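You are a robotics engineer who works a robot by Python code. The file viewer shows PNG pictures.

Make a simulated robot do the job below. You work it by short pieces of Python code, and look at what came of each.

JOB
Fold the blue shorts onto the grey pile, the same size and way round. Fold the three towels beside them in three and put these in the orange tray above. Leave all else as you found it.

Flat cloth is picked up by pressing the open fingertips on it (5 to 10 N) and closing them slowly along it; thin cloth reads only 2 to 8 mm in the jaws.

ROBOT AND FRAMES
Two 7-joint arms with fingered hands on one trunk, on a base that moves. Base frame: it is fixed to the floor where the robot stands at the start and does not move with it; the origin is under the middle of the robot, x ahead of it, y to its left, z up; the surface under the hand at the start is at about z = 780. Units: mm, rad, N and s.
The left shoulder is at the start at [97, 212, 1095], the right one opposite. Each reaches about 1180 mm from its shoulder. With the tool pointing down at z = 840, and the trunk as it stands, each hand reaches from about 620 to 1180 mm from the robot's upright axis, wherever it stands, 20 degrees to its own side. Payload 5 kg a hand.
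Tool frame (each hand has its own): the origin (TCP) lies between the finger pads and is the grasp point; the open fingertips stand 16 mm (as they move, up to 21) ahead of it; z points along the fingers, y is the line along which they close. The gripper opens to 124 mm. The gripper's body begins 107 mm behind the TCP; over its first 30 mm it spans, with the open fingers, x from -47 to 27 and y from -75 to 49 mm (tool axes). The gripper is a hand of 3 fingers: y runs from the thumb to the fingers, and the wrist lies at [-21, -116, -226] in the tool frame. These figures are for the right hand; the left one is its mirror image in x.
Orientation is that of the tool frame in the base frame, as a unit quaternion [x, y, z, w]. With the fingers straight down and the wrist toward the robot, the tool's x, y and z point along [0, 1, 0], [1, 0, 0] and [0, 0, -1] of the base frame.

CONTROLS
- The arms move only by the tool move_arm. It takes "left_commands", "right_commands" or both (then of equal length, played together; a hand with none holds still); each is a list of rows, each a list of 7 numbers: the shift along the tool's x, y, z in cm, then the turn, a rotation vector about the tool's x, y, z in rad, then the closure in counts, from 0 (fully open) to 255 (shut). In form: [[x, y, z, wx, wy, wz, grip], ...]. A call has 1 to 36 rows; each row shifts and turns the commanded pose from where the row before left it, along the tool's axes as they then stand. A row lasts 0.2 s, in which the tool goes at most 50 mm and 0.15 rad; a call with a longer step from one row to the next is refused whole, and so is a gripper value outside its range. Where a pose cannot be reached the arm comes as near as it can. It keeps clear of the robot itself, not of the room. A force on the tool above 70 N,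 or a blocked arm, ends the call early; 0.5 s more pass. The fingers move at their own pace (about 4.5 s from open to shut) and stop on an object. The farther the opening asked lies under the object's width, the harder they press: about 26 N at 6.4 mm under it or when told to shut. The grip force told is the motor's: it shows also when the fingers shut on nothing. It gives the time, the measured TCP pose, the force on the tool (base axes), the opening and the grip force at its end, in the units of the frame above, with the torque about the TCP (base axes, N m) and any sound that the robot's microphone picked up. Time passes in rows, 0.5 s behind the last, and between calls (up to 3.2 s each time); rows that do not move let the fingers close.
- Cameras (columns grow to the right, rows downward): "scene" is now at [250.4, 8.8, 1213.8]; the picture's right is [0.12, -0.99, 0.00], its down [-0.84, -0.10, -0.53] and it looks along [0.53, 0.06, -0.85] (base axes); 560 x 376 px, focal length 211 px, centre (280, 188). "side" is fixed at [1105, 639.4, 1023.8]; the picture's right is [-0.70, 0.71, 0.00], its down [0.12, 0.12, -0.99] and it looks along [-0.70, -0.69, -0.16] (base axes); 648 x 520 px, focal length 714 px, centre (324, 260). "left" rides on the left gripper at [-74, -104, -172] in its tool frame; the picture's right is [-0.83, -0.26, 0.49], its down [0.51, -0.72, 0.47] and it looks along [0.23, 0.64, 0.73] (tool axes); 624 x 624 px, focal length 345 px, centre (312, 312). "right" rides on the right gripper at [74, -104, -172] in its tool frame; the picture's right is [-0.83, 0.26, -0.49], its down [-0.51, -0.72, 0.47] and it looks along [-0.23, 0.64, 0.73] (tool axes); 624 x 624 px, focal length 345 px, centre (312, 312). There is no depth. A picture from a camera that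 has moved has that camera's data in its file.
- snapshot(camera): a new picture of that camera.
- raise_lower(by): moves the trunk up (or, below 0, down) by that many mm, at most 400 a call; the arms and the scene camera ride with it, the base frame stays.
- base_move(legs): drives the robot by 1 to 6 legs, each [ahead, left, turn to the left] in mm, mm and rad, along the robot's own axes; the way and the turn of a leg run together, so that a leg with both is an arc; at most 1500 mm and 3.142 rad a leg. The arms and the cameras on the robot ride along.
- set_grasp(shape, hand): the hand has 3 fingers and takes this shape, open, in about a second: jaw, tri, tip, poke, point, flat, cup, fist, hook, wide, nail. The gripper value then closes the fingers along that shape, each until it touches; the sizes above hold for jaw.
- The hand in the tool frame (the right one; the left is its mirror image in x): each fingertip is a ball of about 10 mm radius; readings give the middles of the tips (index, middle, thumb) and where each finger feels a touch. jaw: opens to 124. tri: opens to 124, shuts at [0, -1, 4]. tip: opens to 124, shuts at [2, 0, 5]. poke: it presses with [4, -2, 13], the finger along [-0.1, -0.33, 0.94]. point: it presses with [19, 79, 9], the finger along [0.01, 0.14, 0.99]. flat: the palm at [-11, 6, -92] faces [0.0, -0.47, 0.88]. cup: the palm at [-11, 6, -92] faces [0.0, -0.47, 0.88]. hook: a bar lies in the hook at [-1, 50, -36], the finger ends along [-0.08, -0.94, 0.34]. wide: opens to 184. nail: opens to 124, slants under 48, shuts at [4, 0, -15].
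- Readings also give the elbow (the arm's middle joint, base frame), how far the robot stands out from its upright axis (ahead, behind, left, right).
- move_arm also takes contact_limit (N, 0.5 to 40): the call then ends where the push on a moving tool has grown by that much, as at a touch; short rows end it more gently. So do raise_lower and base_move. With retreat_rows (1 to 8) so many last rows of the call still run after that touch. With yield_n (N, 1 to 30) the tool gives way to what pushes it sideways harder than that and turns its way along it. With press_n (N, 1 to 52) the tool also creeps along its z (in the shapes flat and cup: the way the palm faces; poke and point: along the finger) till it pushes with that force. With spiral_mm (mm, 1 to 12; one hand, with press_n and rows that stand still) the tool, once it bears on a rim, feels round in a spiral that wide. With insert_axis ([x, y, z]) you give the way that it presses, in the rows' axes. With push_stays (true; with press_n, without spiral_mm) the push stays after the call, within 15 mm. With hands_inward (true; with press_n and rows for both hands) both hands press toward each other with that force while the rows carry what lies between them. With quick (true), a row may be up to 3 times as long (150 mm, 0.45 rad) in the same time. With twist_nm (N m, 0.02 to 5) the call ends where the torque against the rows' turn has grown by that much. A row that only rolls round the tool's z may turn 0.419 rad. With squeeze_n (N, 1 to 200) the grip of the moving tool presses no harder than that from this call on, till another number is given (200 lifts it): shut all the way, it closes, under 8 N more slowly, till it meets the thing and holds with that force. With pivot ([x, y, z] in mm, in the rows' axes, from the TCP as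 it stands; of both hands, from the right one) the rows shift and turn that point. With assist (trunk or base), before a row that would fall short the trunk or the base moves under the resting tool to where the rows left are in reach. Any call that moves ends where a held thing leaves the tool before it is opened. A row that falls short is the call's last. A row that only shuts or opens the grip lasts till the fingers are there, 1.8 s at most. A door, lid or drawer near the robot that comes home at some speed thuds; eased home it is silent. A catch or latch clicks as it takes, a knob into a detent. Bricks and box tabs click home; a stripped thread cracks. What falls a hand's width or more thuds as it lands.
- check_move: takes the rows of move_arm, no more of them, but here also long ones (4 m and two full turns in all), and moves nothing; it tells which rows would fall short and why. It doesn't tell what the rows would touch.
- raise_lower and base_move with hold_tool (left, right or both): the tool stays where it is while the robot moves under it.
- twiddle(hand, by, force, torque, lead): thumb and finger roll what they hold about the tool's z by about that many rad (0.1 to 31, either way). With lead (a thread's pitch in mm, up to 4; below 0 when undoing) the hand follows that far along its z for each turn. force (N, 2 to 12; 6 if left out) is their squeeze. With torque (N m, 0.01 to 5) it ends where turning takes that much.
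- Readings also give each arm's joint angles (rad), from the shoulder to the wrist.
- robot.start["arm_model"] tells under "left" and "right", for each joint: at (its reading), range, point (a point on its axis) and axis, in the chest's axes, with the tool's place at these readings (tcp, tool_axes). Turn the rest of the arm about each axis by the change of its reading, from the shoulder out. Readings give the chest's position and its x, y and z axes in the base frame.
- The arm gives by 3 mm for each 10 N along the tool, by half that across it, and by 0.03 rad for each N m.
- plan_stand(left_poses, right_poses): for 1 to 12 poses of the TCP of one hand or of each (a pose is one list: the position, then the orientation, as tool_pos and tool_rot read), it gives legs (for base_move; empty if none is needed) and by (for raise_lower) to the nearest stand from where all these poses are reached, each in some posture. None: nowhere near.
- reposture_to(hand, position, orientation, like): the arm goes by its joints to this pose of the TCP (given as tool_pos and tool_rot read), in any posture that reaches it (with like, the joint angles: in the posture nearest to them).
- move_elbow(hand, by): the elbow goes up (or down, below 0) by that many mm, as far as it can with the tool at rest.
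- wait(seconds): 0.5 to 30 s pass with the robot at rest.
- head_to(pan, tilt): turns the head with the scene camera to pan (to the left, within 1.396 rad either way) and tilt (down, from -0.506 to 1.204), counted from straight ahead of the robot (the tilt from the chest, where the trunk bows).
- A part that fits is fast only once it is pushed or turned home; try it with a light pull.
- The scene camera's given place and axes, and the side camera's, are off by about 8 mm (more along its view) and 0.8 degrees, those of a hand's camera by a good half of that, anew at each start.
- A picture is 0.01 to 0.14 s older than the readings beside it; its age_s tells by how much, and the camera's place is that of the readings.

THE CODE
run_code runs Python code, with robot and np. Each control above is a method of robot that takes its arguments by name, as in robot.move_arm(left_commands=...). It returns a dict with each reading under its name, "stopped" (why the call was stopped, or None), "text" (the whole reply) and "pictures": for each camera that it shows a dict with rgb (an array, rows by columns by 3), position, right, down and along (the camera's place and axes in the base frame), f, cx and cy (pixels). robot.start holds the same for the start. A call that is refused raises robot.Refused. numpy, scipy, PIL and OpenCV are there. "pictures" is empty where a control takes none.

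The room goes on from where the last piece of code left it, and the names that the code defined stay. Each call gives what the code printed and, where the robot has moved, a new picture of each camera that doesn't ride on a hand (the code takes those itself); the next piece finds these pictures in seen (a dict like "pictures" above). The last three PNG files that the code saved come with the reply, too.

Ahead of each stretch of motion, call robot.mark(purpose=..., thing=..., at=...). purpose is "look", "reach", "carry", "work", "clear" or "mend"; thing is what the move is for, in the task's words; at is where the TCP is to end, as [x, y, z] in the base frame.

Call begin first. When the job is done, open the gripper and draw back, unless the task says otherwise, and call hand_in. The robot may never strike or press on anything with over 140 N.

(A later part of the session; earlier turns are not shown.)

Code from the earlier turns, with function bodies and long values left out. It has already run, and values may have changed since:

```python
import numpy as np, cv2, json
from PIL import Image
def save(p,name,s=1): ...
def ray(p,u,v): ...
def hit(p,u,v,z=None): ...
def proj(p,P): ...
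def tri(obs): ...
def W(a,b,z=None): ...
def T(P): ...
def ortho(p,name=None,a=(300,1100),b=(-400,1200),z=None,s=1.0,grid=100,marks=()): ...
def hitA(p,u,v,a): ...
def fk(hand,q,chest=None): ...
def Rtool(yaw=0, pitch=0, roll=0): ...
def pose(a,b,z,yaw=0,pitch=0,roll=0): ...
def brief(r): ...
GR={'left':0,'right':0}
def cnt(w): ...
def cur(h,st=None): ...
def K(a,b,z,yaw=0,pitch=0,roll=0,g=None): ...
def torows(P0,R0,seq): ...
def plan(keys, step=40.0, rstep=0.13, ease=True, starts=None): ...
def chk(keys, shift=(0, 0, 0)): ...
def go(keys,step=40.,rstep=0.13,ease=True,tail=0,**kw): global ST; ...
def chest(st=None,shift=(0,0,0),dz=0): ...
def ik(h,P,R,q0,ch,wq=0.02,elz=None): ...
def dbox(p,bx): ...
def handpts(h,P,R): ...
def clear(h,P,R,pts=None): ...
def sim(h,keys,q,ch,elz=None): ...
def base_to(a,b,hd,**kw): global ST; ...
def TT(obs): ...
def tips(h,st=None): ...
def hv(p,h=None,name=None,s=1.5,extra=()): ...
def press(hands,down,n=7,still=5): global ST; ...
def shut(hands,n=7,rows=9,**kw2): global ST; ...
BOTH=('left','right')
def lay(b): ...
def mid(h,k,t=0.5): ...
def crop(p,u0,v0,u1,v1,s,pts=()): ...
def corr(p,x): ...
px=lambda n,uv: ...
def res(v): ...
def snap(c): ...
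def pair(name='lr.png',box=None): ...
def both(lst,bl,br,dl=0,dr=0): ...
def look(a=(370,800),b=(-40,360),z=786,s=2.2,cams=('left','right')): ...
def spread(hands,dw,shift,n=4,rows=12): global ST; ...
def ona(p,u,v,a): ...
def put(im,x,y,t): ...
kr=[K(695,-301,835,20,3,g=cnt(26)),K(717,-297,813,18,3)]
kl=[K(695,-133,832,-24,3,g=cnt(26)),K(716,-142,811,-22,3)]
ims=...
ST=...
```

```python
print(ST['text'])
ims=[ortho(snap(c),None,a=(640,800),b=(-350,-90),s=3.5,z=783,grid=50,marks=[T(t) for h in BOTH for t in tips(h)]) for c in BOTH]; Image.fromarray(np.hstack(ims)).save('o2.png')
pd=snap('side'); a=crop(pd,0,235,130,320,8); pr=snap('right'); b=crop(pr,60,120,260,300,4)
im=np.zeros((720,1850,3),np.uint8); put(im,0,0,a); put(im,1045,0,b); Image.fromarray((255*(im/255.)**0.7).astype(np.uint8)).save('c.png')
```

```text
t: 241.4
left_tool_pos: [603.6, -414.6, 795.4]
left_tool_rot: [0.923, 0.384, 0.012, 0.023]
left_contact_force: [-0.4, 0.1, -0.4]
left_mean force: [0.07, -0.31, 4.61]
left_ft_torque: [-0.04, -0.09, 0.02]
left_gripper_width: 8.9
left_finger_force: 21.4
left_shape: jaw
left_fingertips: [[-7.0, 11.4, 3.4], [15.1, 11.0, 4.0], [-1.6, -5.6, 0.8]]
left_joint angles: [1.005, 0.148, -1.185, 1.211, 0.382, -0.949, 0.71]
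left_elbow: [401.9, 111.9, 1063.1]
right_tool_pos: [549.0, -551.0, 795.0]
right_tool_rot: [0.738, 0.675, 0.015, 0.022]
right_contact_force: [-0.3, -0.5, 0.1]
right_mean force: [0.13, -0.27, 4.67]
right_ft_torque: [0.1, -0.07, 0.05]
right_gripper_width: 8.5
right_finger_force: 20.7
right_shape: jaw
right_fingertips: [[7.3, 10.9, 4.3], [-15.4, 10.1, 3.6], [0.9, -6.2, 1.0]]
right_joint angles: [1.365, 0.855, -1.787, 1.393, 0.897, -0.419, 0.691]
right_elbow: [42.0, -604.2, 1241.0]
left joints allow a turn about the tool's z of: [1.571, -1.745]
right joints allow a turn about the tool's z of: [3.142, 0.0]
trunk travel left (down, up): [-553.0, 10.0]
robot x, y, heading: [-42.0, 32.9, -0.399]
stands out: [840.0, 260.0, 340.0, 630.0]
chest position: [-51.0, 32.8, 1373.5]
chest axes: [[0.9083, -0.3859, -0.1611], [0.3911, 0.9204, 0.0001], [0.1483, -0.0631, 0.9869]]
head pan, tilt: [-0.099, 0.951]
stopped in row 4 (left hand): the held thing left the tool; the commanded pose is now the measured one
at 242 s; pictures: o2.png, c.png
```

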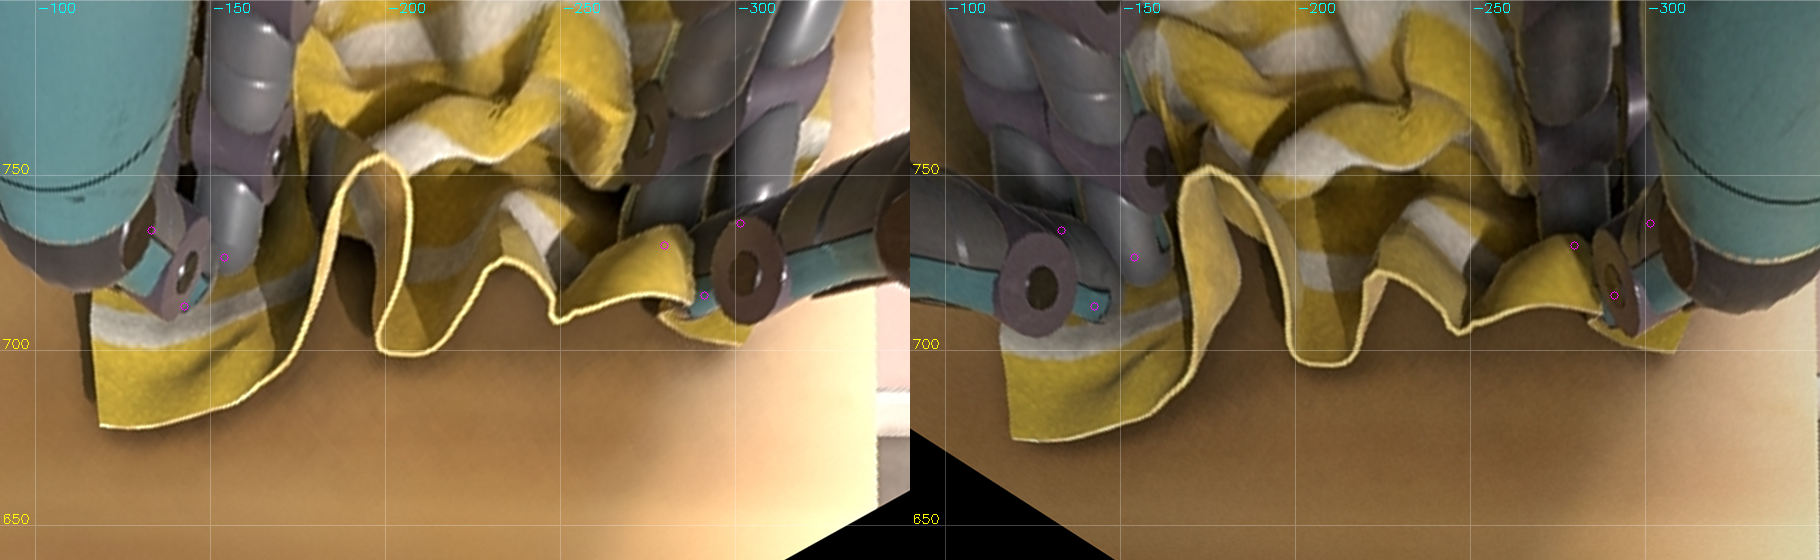

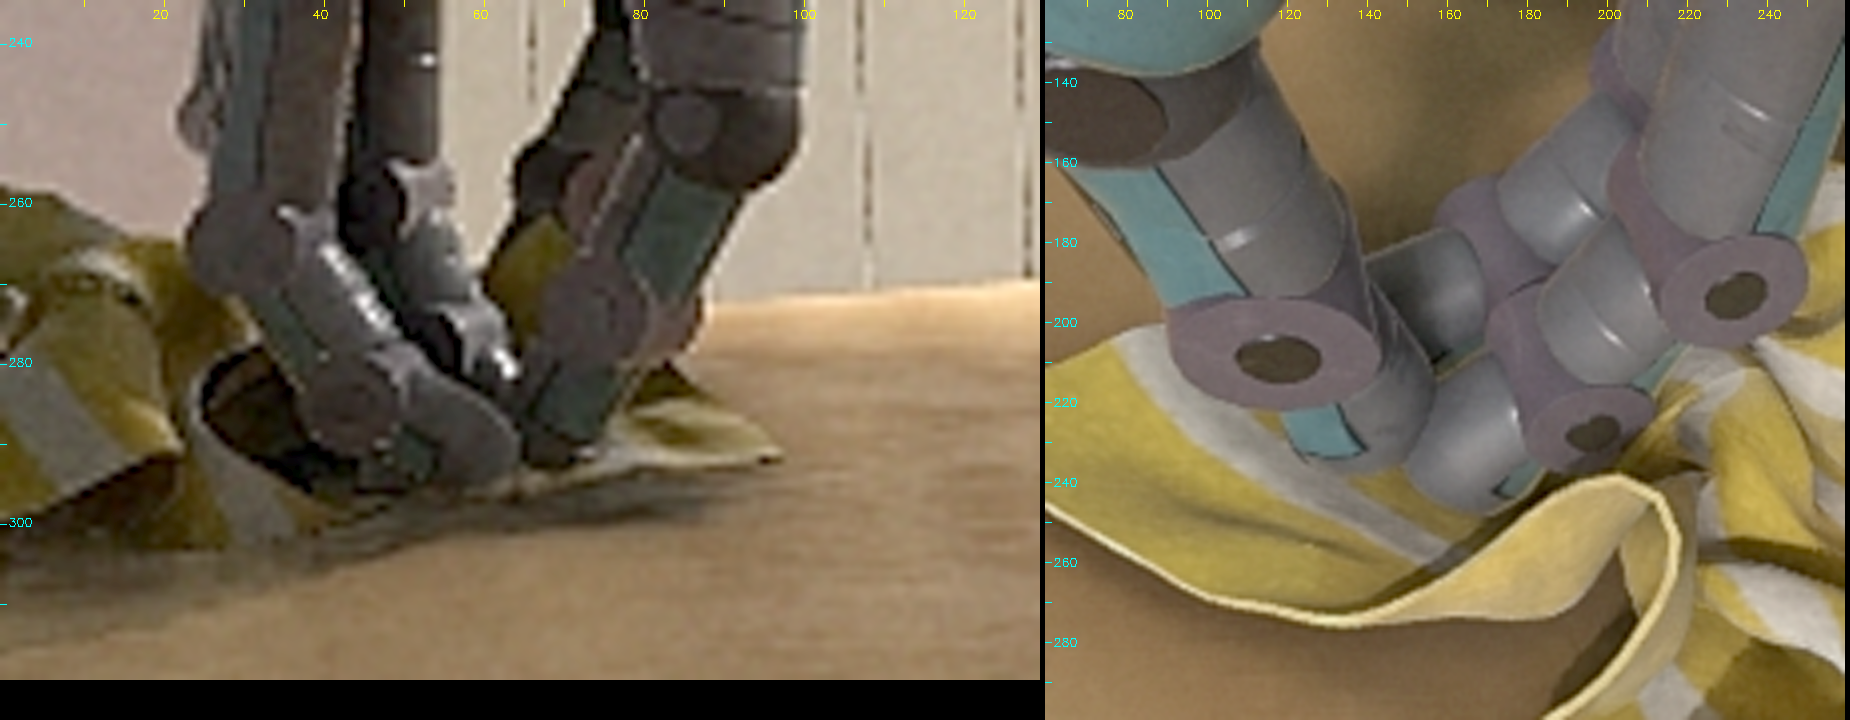

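```python
robot.mark(purpose='mend',thing='left near corner of the yellow towel (pinch anew)',at=list(map(float,W(712,-141,797))))
GR['left']=cnt(9)
Pr,Rr=cur('right')
go({'left':[K(716,-143,808,-22,4,g=cnt(20)),K(711,-141,811,-22,5,g=cnt(40))],'right':[(Pr,Rr,255),(Pr,Rr,255)]},step=5,ease=False,tail=3)
brief(ST); print(ST['right_fingertips'],ST['left_fingertips'])
ims=[ortho(snap(c),None,a=(640,800),b=(-350,-90),s=3.5,z=783,grid=50,marks=[T(t) for h in BOTH for t in tips(h)]) for c in BOTH]; Image.fromarray(np.hstack(ims)).save('o2.png')
pd=snap('side'); a=crop(pd,0,235,130,320,8); pl=snap('left'); b=crop(pl,370,120,570,300,4)
im=np.zeros((720,1850,3),np.uint8); put(im,0,0,a); put(im,1045,0,b); Image.fromarray((255*(im/255.)**0.7).astype(np.uint8)).save('c.png')
```

```text
stopped None t 243.2
left T [ 710.9 -140.4  810.7] F [0.1, -0.6, -0.7] w 39.6 ff 0.1 elbow [ 320.  276. 1059.] q [0.991, 0.182, -1.176, 1.29, 0.344, -0.956, 0.733]
right T [ 721.4 -290.1  794.8] F [0.2, -0.4, 0.9] w 3.3 ff 25.7 elbow [ 277. -539. 1241.] q [1.365, 0.855, -1.787, 1.393, 0.897, -0.419, 0.691]
robot [-52.  14.] 0.3 chest [ -60.   10. 1374.] [-553.0, 10.0] [0.9084, -0.386, -0.1607]
[[7.3, 11.5, 4.2], [-14.8, 7.9, 4.6], [-0.5, -5.9, 1.2]] [[-7.7, 30.2, 4.6], [16.4, 30.6, 5.3], [-0.3, -30.7, 2.6]]
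at 243 s; pictures: scene, side, o2.png, c.png
```

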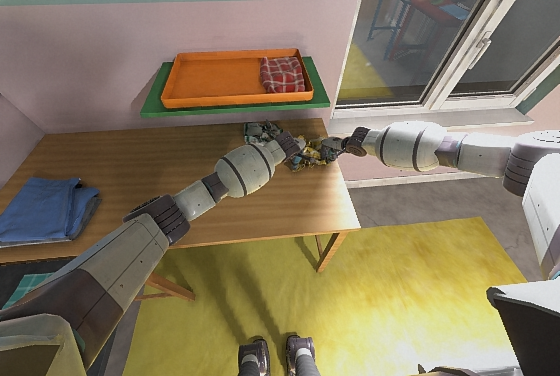

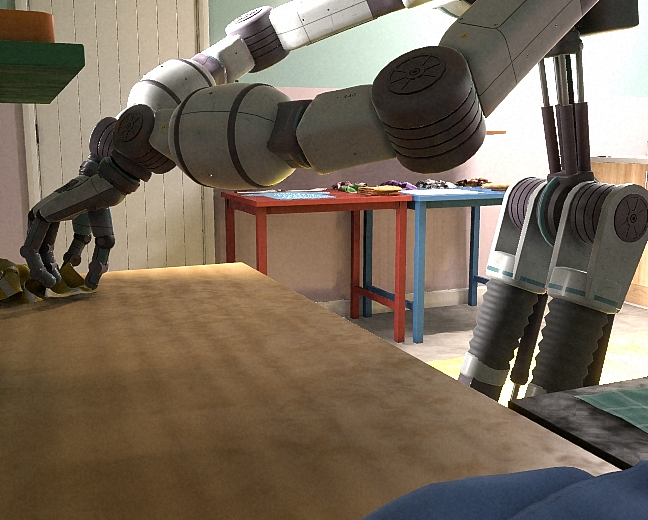

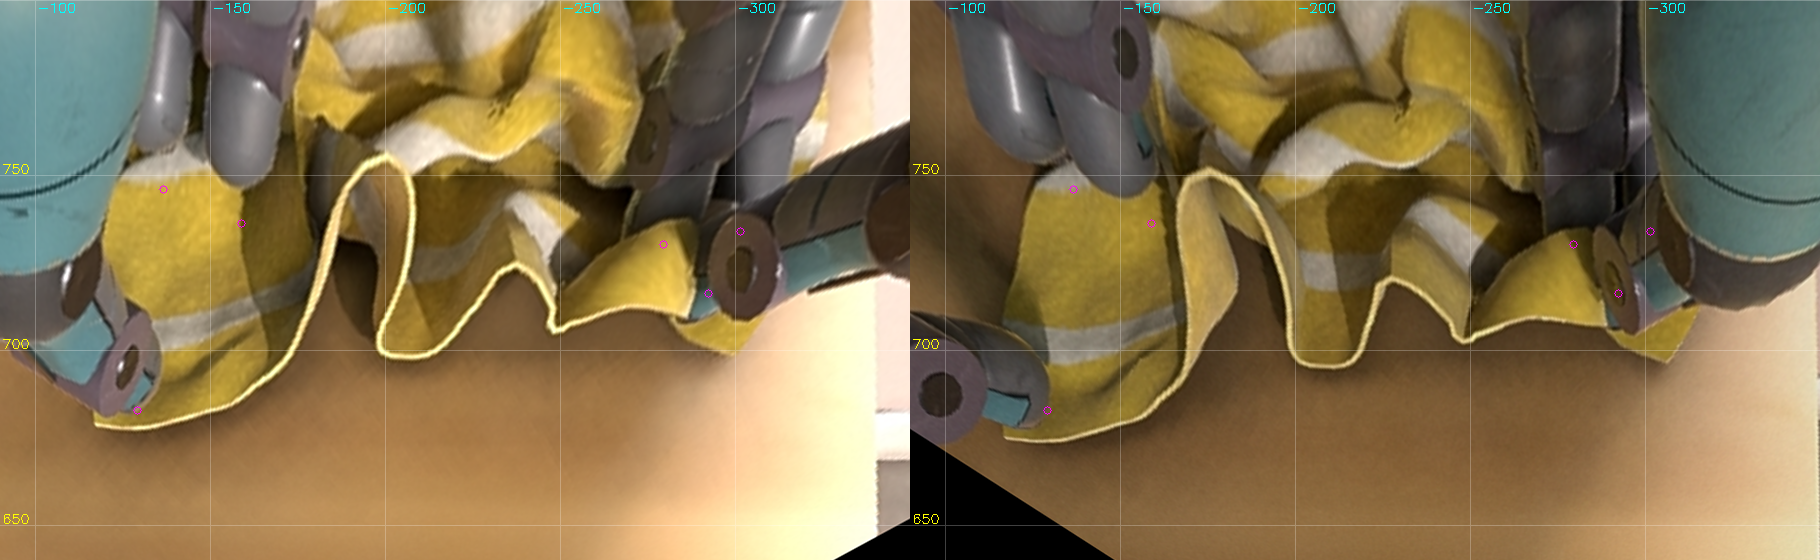

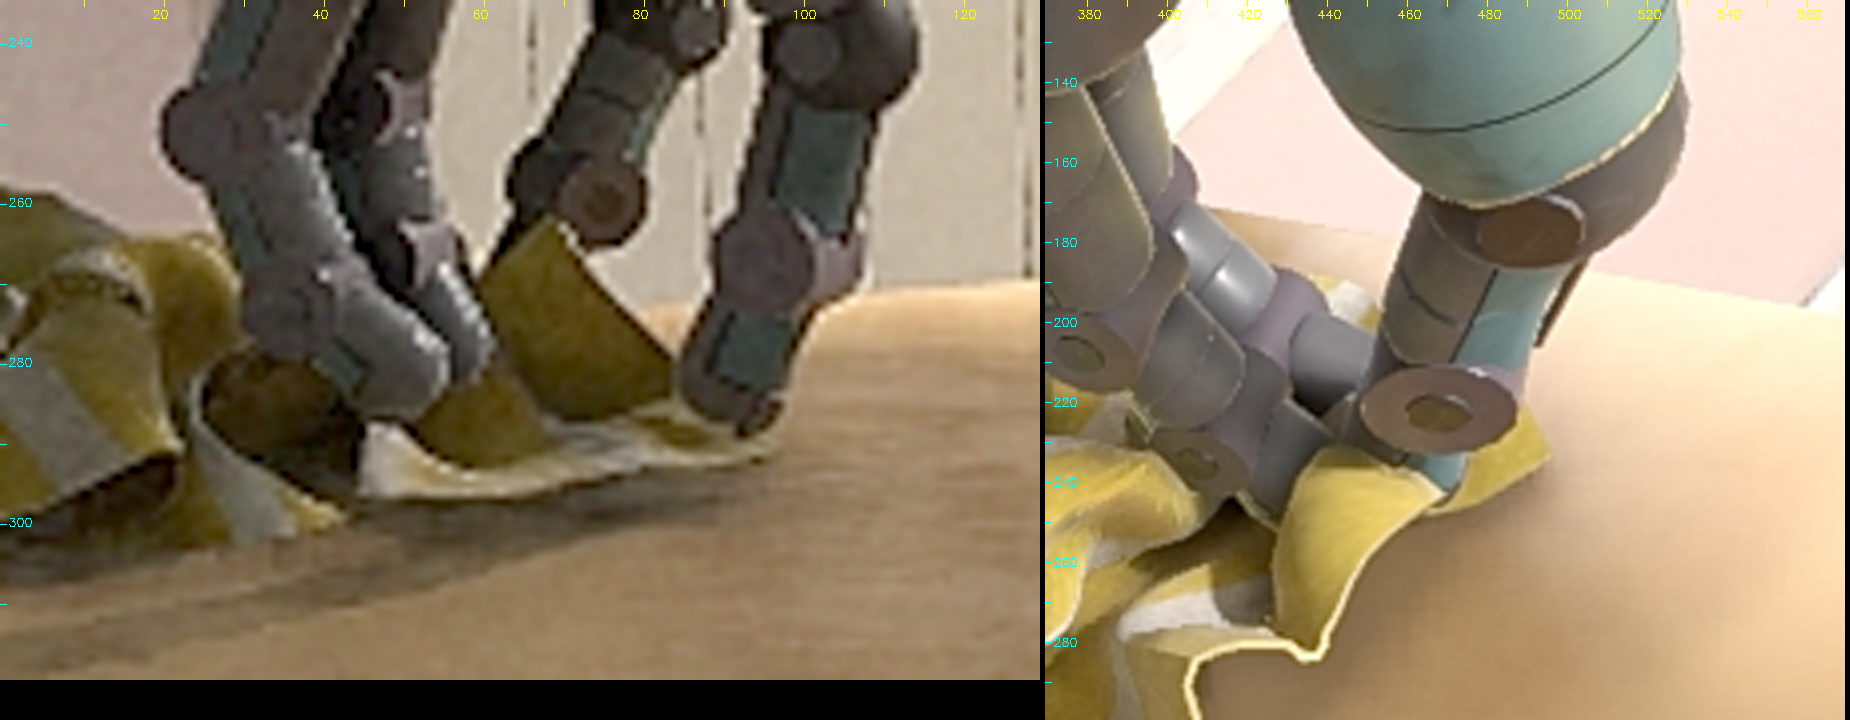

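```python
go({'left':[K(709,-141,804,-22,5,g=cnt(36))]},step=8,ease=False)
press(['left'],9,n=9,still=4); brief(ST); print(ST['text'].split('left_fingertips')[1][:200])
shut(['left'],n=9,rows=8); brief(ST); print(ST['left_fingertips'])
pd=snap('side'); a=crop(pd,0,235,130,320,8); pr=snap('right'); b=crop(pr,60,120,260,300,4)
im=np.zeros((720,1850,3),np.uint8); put(im,0,0,a); put(im,1045,0,b); Image.fromarray((255*(im/255.)**0.7).astype(np.uint8)).save('c.png')
```

```text
stopped None t 245.6
left T [ 709.5 -142.4  799. ] F [0.1, 1.7, 7.8] w 36.3 ff 0.1 elbow [ 317.  271. 1055.] q [0.981, 0.169, -1.173, 1.26, 0.354, -0.939, 0.721]
right T [ 720.5 -289.9  794.9] F [-0.1, -0.6, 0.3] w 3.3 ff 26.1 elbow [ 277. -539. 1240.] q [1.363, 0.855, -1.787, 1.393, 0.897, -0.419, 0.691]
robot [-52.  14.] 0.3 chest [ -61.   11. 1373.] [-553.0, 10.0] [0.9085, -0.386, -0.16]
: [[-8.3, 27.0, 4.3], [15.9, 28.5, 3.2], [-0.5, -28.8, 3.6]]
left_touch: [-, -, [-3.7, -34.6, 15.7]]
left_joint angles: [0.981, 0.169, -1.173, 1.26, 0.354, -0.939, 0.721]
left_elbow: [398.0, 123.8, 10
stopped None t 250.2
left T [ 710.1 -141.9  794. ] F [0.4, 0.8, 8.5] w 5.2 ff 25.7 elbow [ 314.  271. 1051.] q [0.97, 0.168, -1.168, 1.255, 0.337, -0.922, 0.724]
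right T [ 720.6 -290.   795.4] F [0.0, -1.1, 0.3] w 3.3 ff 26.4 elbow [ 277. -539. 1241.] q [1.363, 0.855, -1.787, 1.393, 0.897, -0.419, 0.691]
robot [-52.  14.] 0.3 chest [ -61.   11. 1373.] [-553.0, 10.0] [0.9086, -0.386, -0.1598]
[[-8.7, 9.6, 3.0], [14.7, 9.1, 2.6], [-1.3, -1.6, 0.1]]
at 250 s; pictures: scene, side, c.png
```

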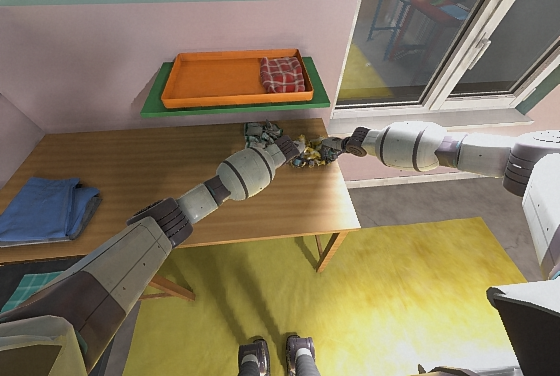

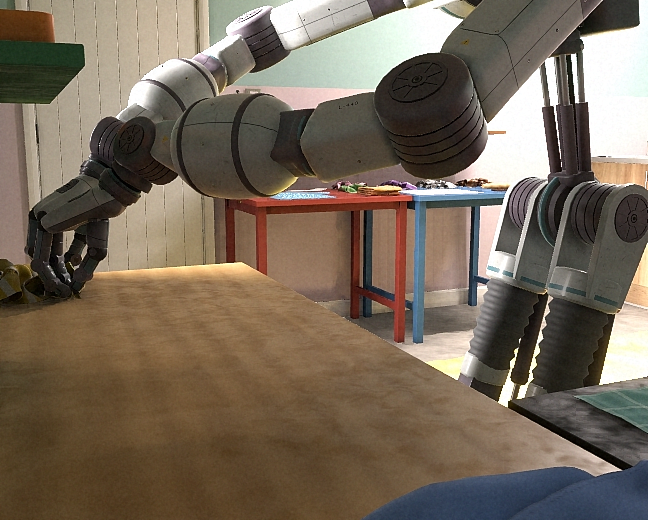

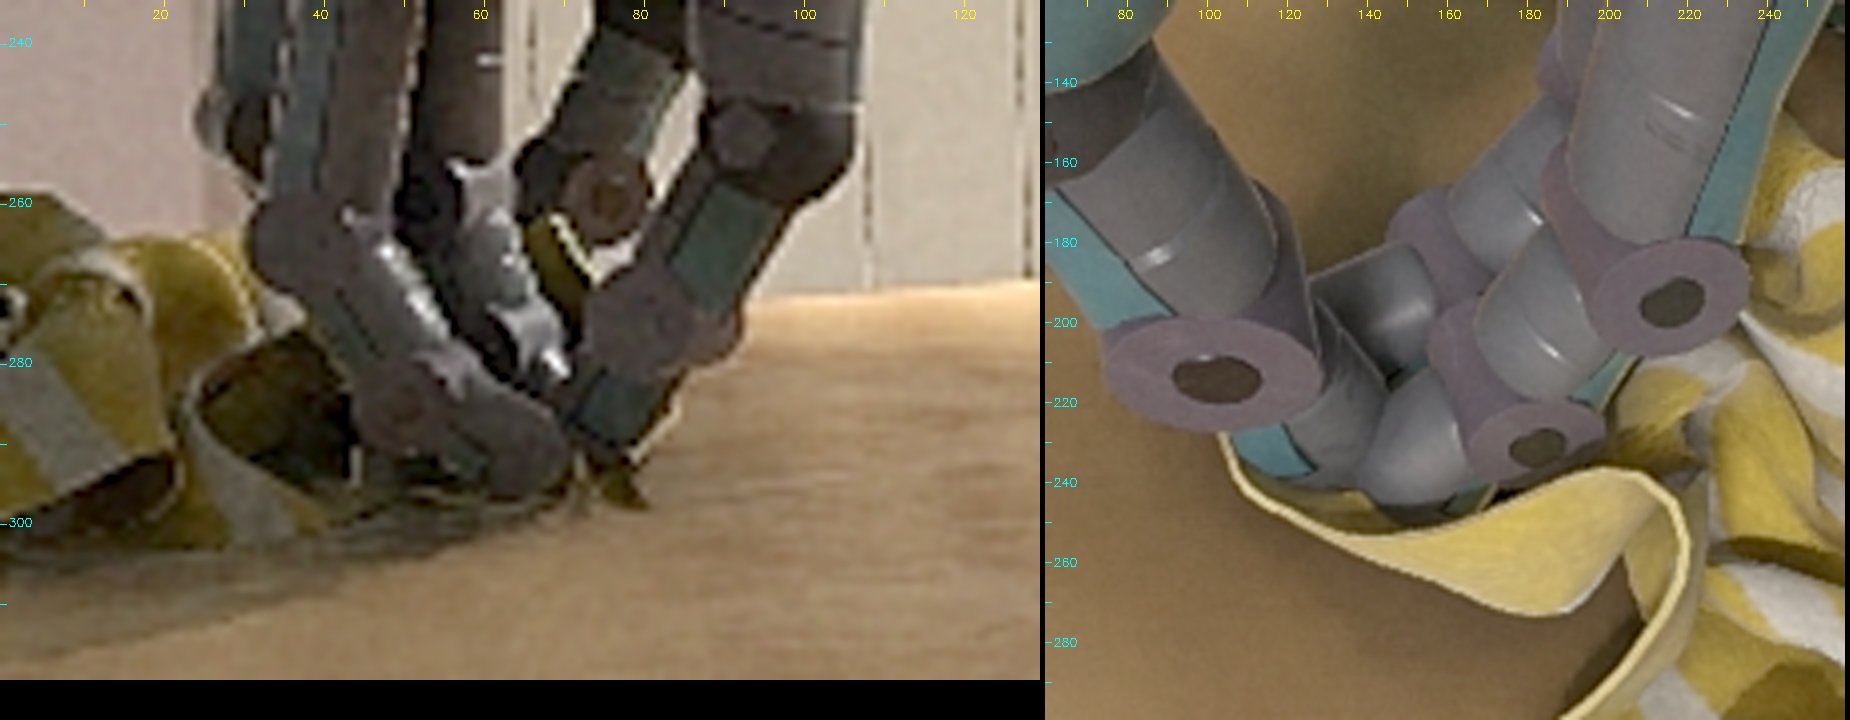

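```python
GR['left']=cnt(6)
go({'left':[K(710,-142,812,-22,3,g=cnt(14)),K(712,-142,826,-22,2.5,g=cnt(42))]},step=6,ease=False,tail=3)
brief(ST)
def cornerview():
    ims=[ortho(snap(c),None,a=(640,820),b=(-350,-90),s=3.5,z=783,grid=50,marks=[T(t) for h in BOTH for t in tips(h)]) for c in BOTH]; Image.fromarray(np.hstack(ims)).save('o2.png')
    pd=snap('side'); a=crop(pd,0,235,130,320,8); pr=snap('right'); b=crop(pr,60,120,260,300,4)
    im=np.zeros((720,1850,3),np.uint8); put(im,0,0,a); put(im,1045,0,b); Image.fromarray((255*(im/255.)**0.7).astype(np.uint8)).save('c.png')
cornerview()
```

```text
off left 4.8 0.004
stopped None t 252.1
left T [ 712.6 -142.3  821.2] F [-0.4, 0.1, -0.6] w 42.2 ff 0.0 elbow [ 326.  268. 1065.] q [1.009, 0.162, -1.155, 1.271, 0.401, -1.011, 0.686]
right T [ 721.4 -290.2  795.1] F [0.4, -0.5, 0.6] w 3.3 ff 26.0 elbow [ 277. -539. 1241.] q [1.365, 0.855, -1.787, 1.393, 0.897, -0.419, 0.691]
robot [-52.  14.] 0.3 chest [ -60.   10. 1374.] [-553.0, 10.0] [0.9084, -0.386, -0.1607]
at 252 s; pictures: scene, side, o2.png, c.png
```

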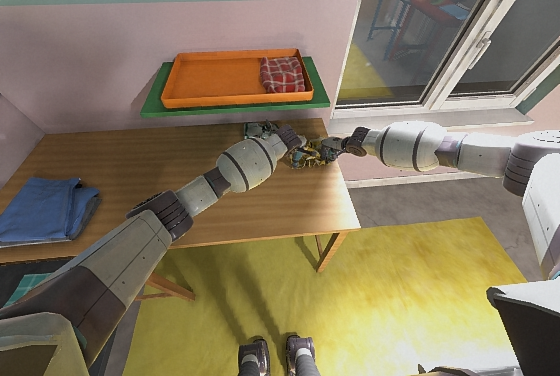

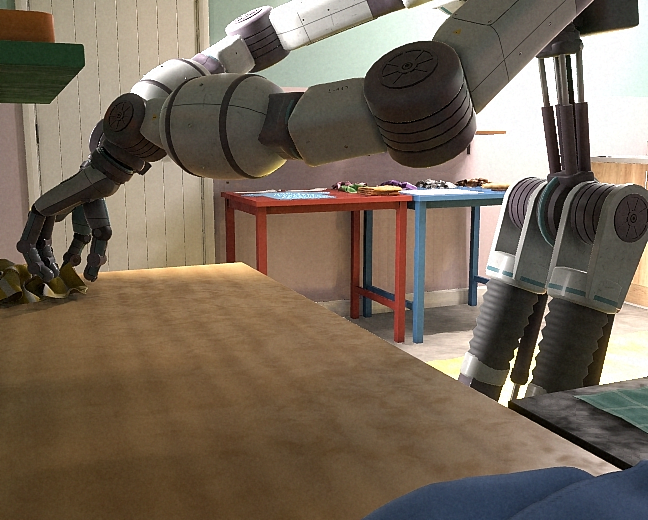

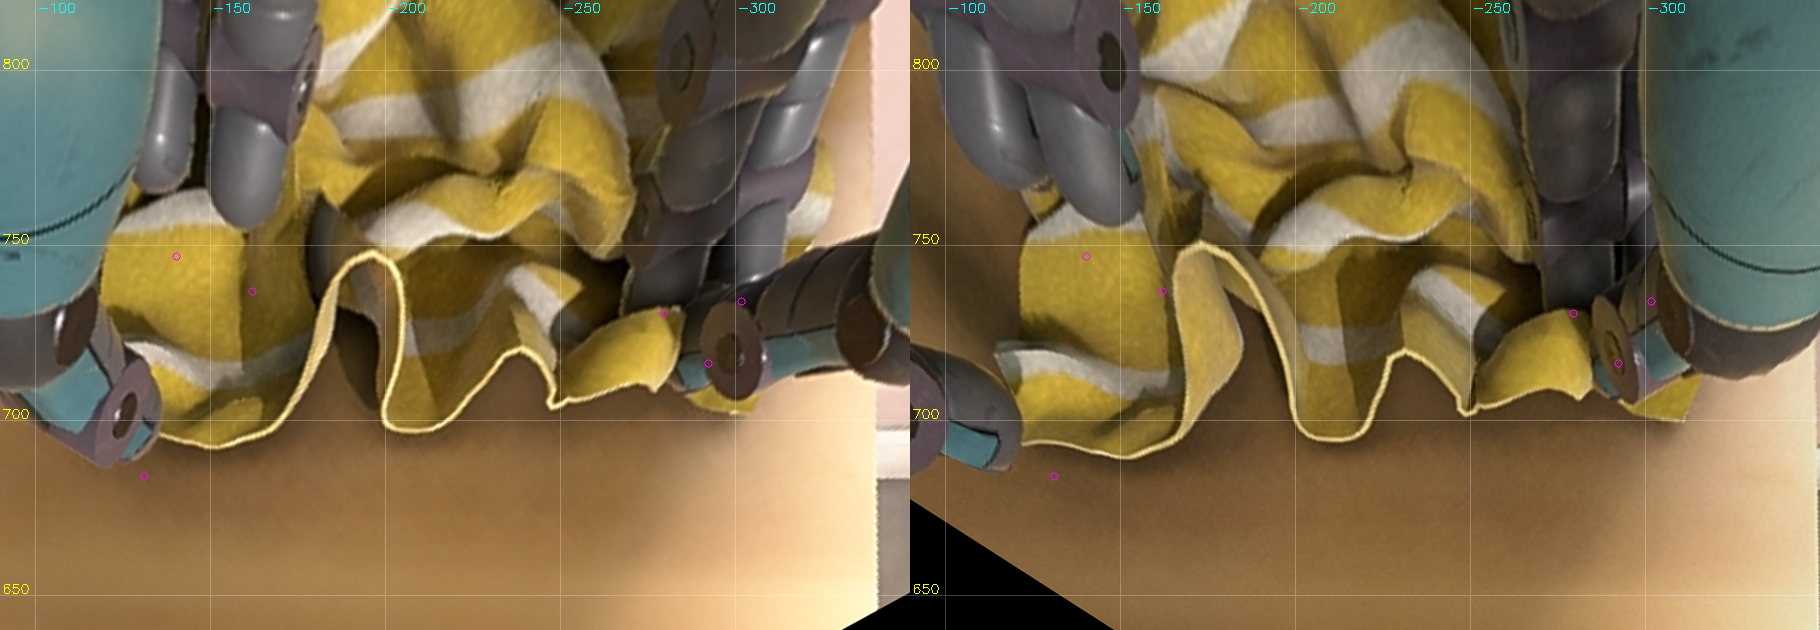

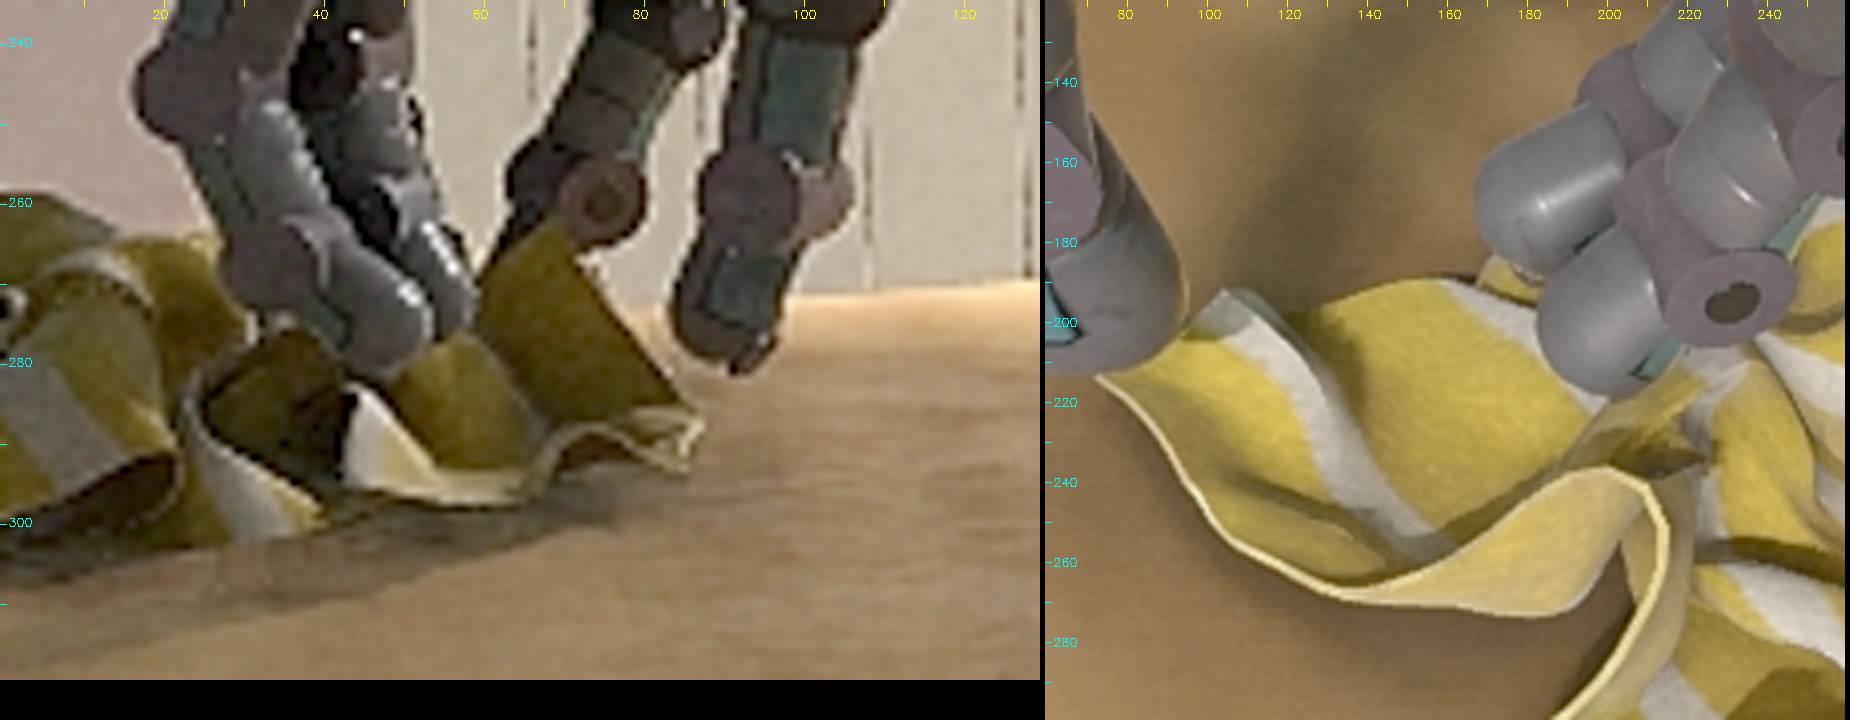

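```python
go({'left':[K(719,-137,806,-17,2.3,g=cnt(28))]},step=7,ease=False)
press(['left'],11,n=9,still=4); brief(ST); print(ST['text'].split('left_fingertips')[1][:200])
cornerview()
```

```text
stopped None t 254.7
left T [ 719.3 -136.8  797.8] F [0.5, 0.6, 8.7] w 26.6 ff 0.1 elbow [ 321.  253. 1056.] q [0.986, 0.131, -1.138, 1.208, 0.333, -1.016, 0.757]
right T [ 720.  -289.9  794.3] F [-0.1, -0.5, 1.1] w 3.3 ff 25.8 elbow [ 277. -539. 1240.] q [1.363, 0.855, -1.787, 1.393, 0.897, -0.419, 0.691]
robot [-52.  14.] 0.3 chest [ -61.   11. 1373.] [-553.0, 10.0] [0.9085, -0.386, -0.1602]
: [[-9.7, 24.1, 5.4], [14.8, 24.1, 5.3], [0.2, -25.1, 4.0]]
left_touch: [-, -, [-5.4, -28.8, 17.4]]
left_joint angles: [0.986, 0.131, -1.138, 1.208, 0.333, -1.016, 0.757]
left_elbow: [394.1, 105.9, 10
at 255 s; pictures: scene, side, o2.png, c.png
```

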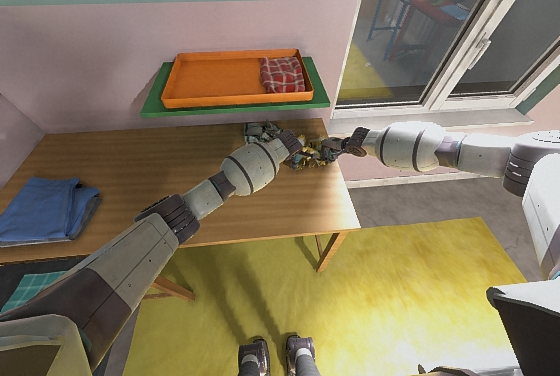

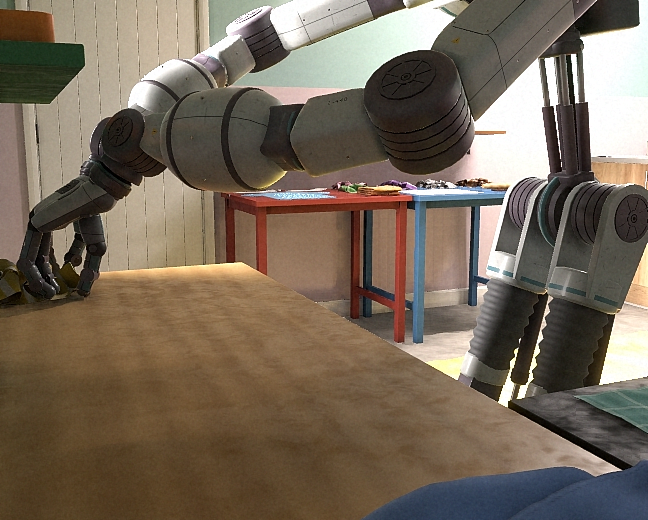

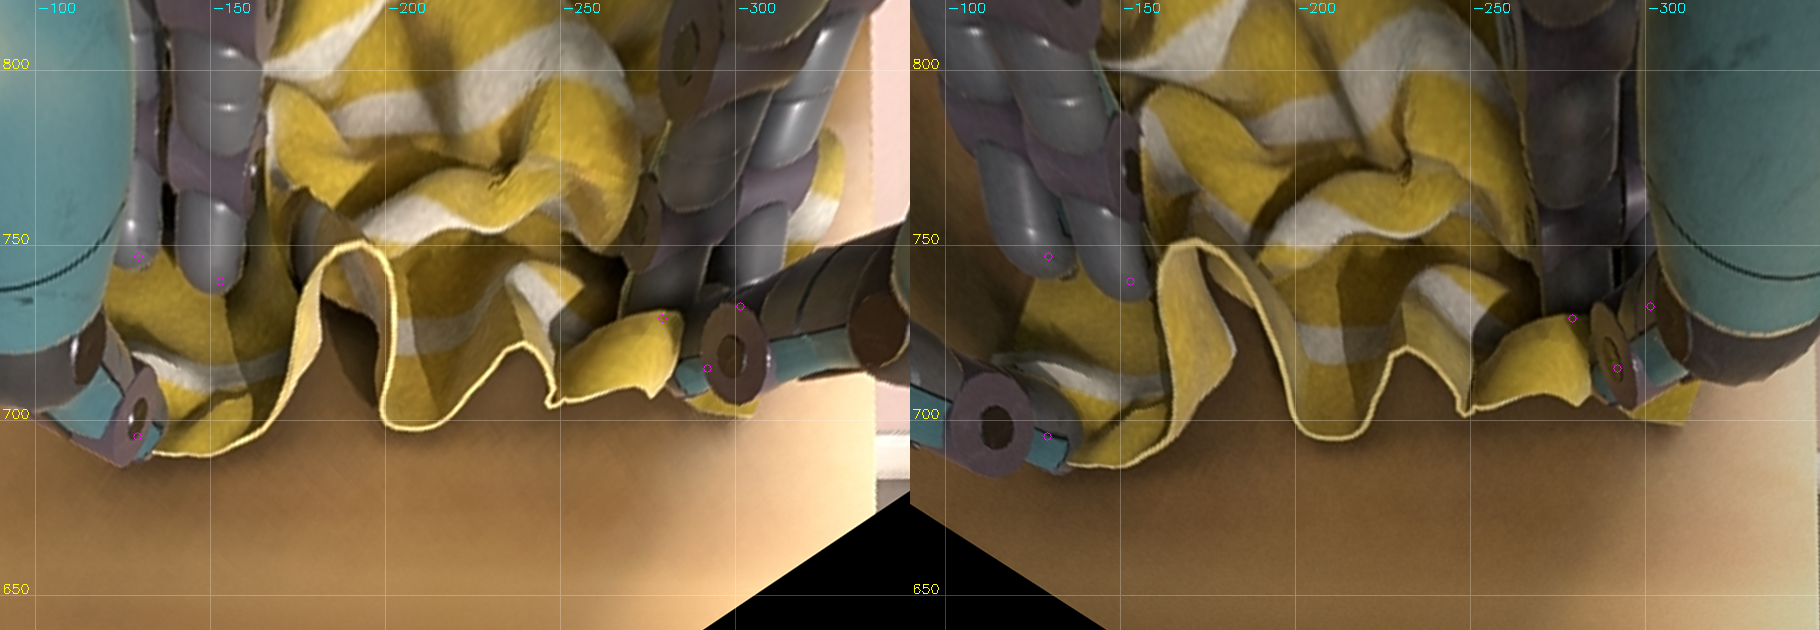

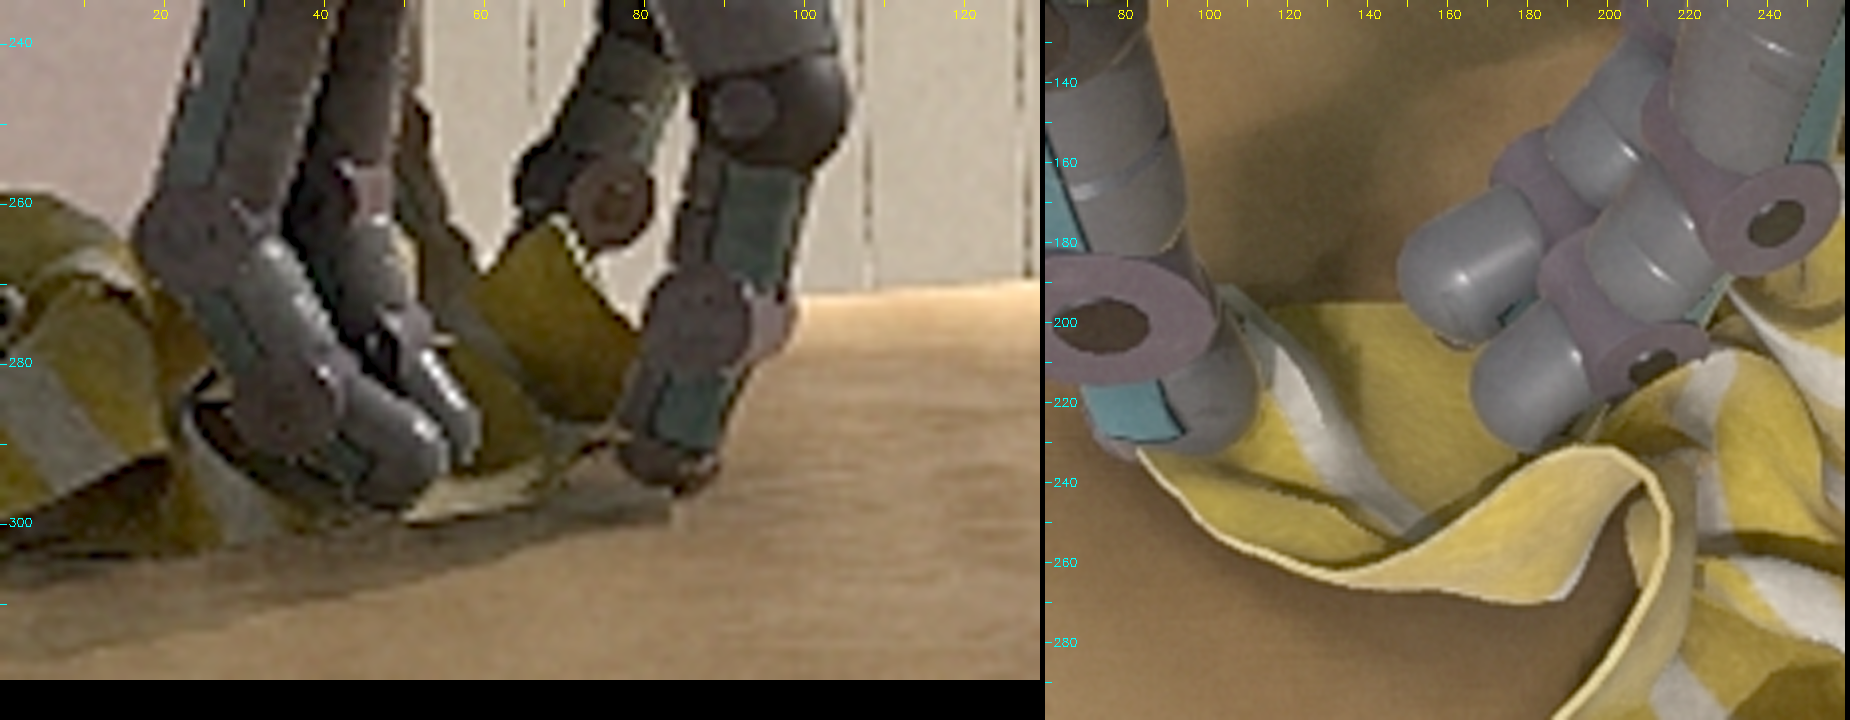

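```python
def cop(h,st=None):
    st=st or ST; P,R=cur(h,st); F=R.T@np.array(st[h+'_contact_force']); M=R.T@np.array(st[h+'_ft_torque'])
    return 'F tool',F.round(1),'M',M.round(3),'y of load',round(1000*M[0]/F[2],1),'x',round(-1000*M[1]/F[2],1),st.get(h+'_touch')
print(cop('left')); print(cop('right'))
```

```text
('F tool', array([ 0.8,  0.3, -8.7]), 'M', array([0.232, 0.027, 0.012]), 'y of load', np.float64(-26.7), 'x', np.float64(3.1), [None, None, [-5.4, -28.8, 17.4]])
('F tool', array([-0.5,  0. , -1.1]), 'M', array([ 0.023,  0.152, -0.062]), 'y of load', np.float64(-20.8), 'x', np.float64(138.5), None)
at 255 s; pictures: none, as the robot has not moved
```

```python
g=GR['left']
ST=robot.move_arm(left_commands=[[0,0,0,0.028,0,0,g]]*2+[[0,0,0,0,0,0,g]]*3,press_n=9,pivot=[0,-25,15])
brief(ST); print(cop('left'),ST['left_fingertips'])
```

```text
stopped None t 256.2
left T [ 720.5 -137.8  796.9] F [1.1, 0.3, 8.8] w 28.5 ff 0.0 elbow [ 325.  244. 1062.] q [1.0, 0.112, -1.133, 1.173, 0.377, -1.038, 0.726]
right T [ 720.6 -290.1  794.7] F [0.2, -0.8, 0.5] w 3.3 ff 26.0 elbow [ 277. -539. 1240.] q [1.363, 0.853, -1.787, 1.391, 0.897, -0.419, 0.691]
robot [-52.  14.] 0.3 chest [ -61.   11. 1374.] [-553.0, 10.0] [0.9085, -0.3861, -0.1598]
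('F tool', array([ 1. ,  0.5, -8.8]), 'M', array([-0.218,  0.143, -0.042]), 'y of load', np.float64(24.8), 'x', np.float64(16.3), None) [[-8.4, 22.9, 5.1], [15.4, 22.7, 4.9], [-0.4, -26.5, 3.6]]
at 256 s; pictures: scene, side
```

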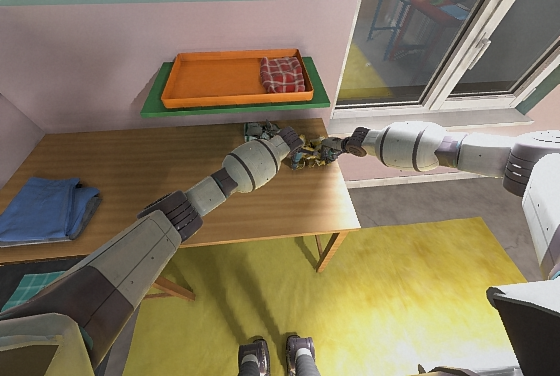

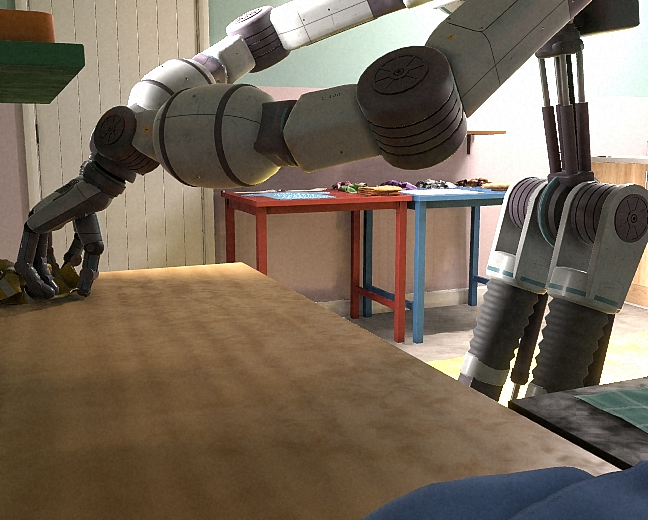

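```python
ST=robot.move_arm(left_commands=[[0,0,0,-0.026,0,0,g]]+[[0,0,0,0,0,0,g]]*3,press_n=10,pivot=[0,0,15])
print(T(cur('left')[0]).round(1),cop('left'),ST['left_fingertips'])
```

```text
[ 719.6 -137.9  796.9] ('F tool', array([-0. , -0.8, -9.9]), 'M', array([0.124, 0.039, 0.011]), 'y of load', np.float64(-12.5), 'x', np.float64(4.0), [None, None, [-3.8, -29.5, 16.3]]) [[-7.9, 23.8, 4.9], [15.8, 24.1, 4.7], [0.6, -24.7, 3.9]]
at 257 s; pictures: scene, side
```

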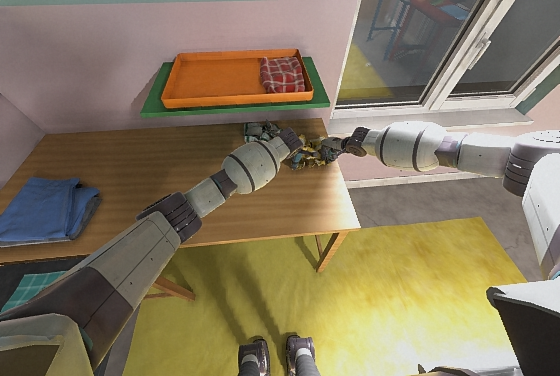

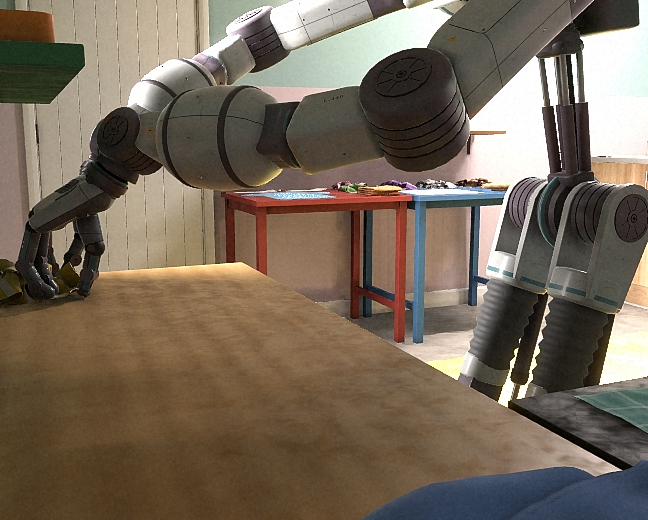

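```python
shut(['left'],n=10,rows=6); brief(ST); print(cop('left'),ST['left_fingertips'])
cornerview()
```

```text
stopped None t 260.4
left T [ 719.7 -138.6  795. ] F [-1.0, -0.8, 10.5] w 3.3 ff 25.7 elbow [ 321.  248. 1057.] q [0.988, 0.119, -1.131, 1.185, 0.353, -1.019, 0.738]
right T [ 720.3 -290.2  795.3] F [0.1, -0.3, 0.6] w 3.3 ff 25.9 elbow [ 277. -539. 1240.] q [1.363, 0.853, -1.787, 1.391, 0.897, -0.419, 0.691]
robot [-52.  14.] 0.3 chest [ -62.   10. 1374.] [-553.0, 10.0] [0.9085, -0.3862, -0.1595]
('F tool', array([ -1.3,  -0.1, -10.5]), 'M', array([-0.069, -0.02 , -0.01 ]), 'y of load', np.float64(6.6), 'x', np.float64(-1.9), None) [[-8.5, 8.7, 3.1], [14.4, 5.1, 2.2], [0.5, -1.4, -0.1]]
at 260 s; pictures: scene, side, o2.png, c.png
```

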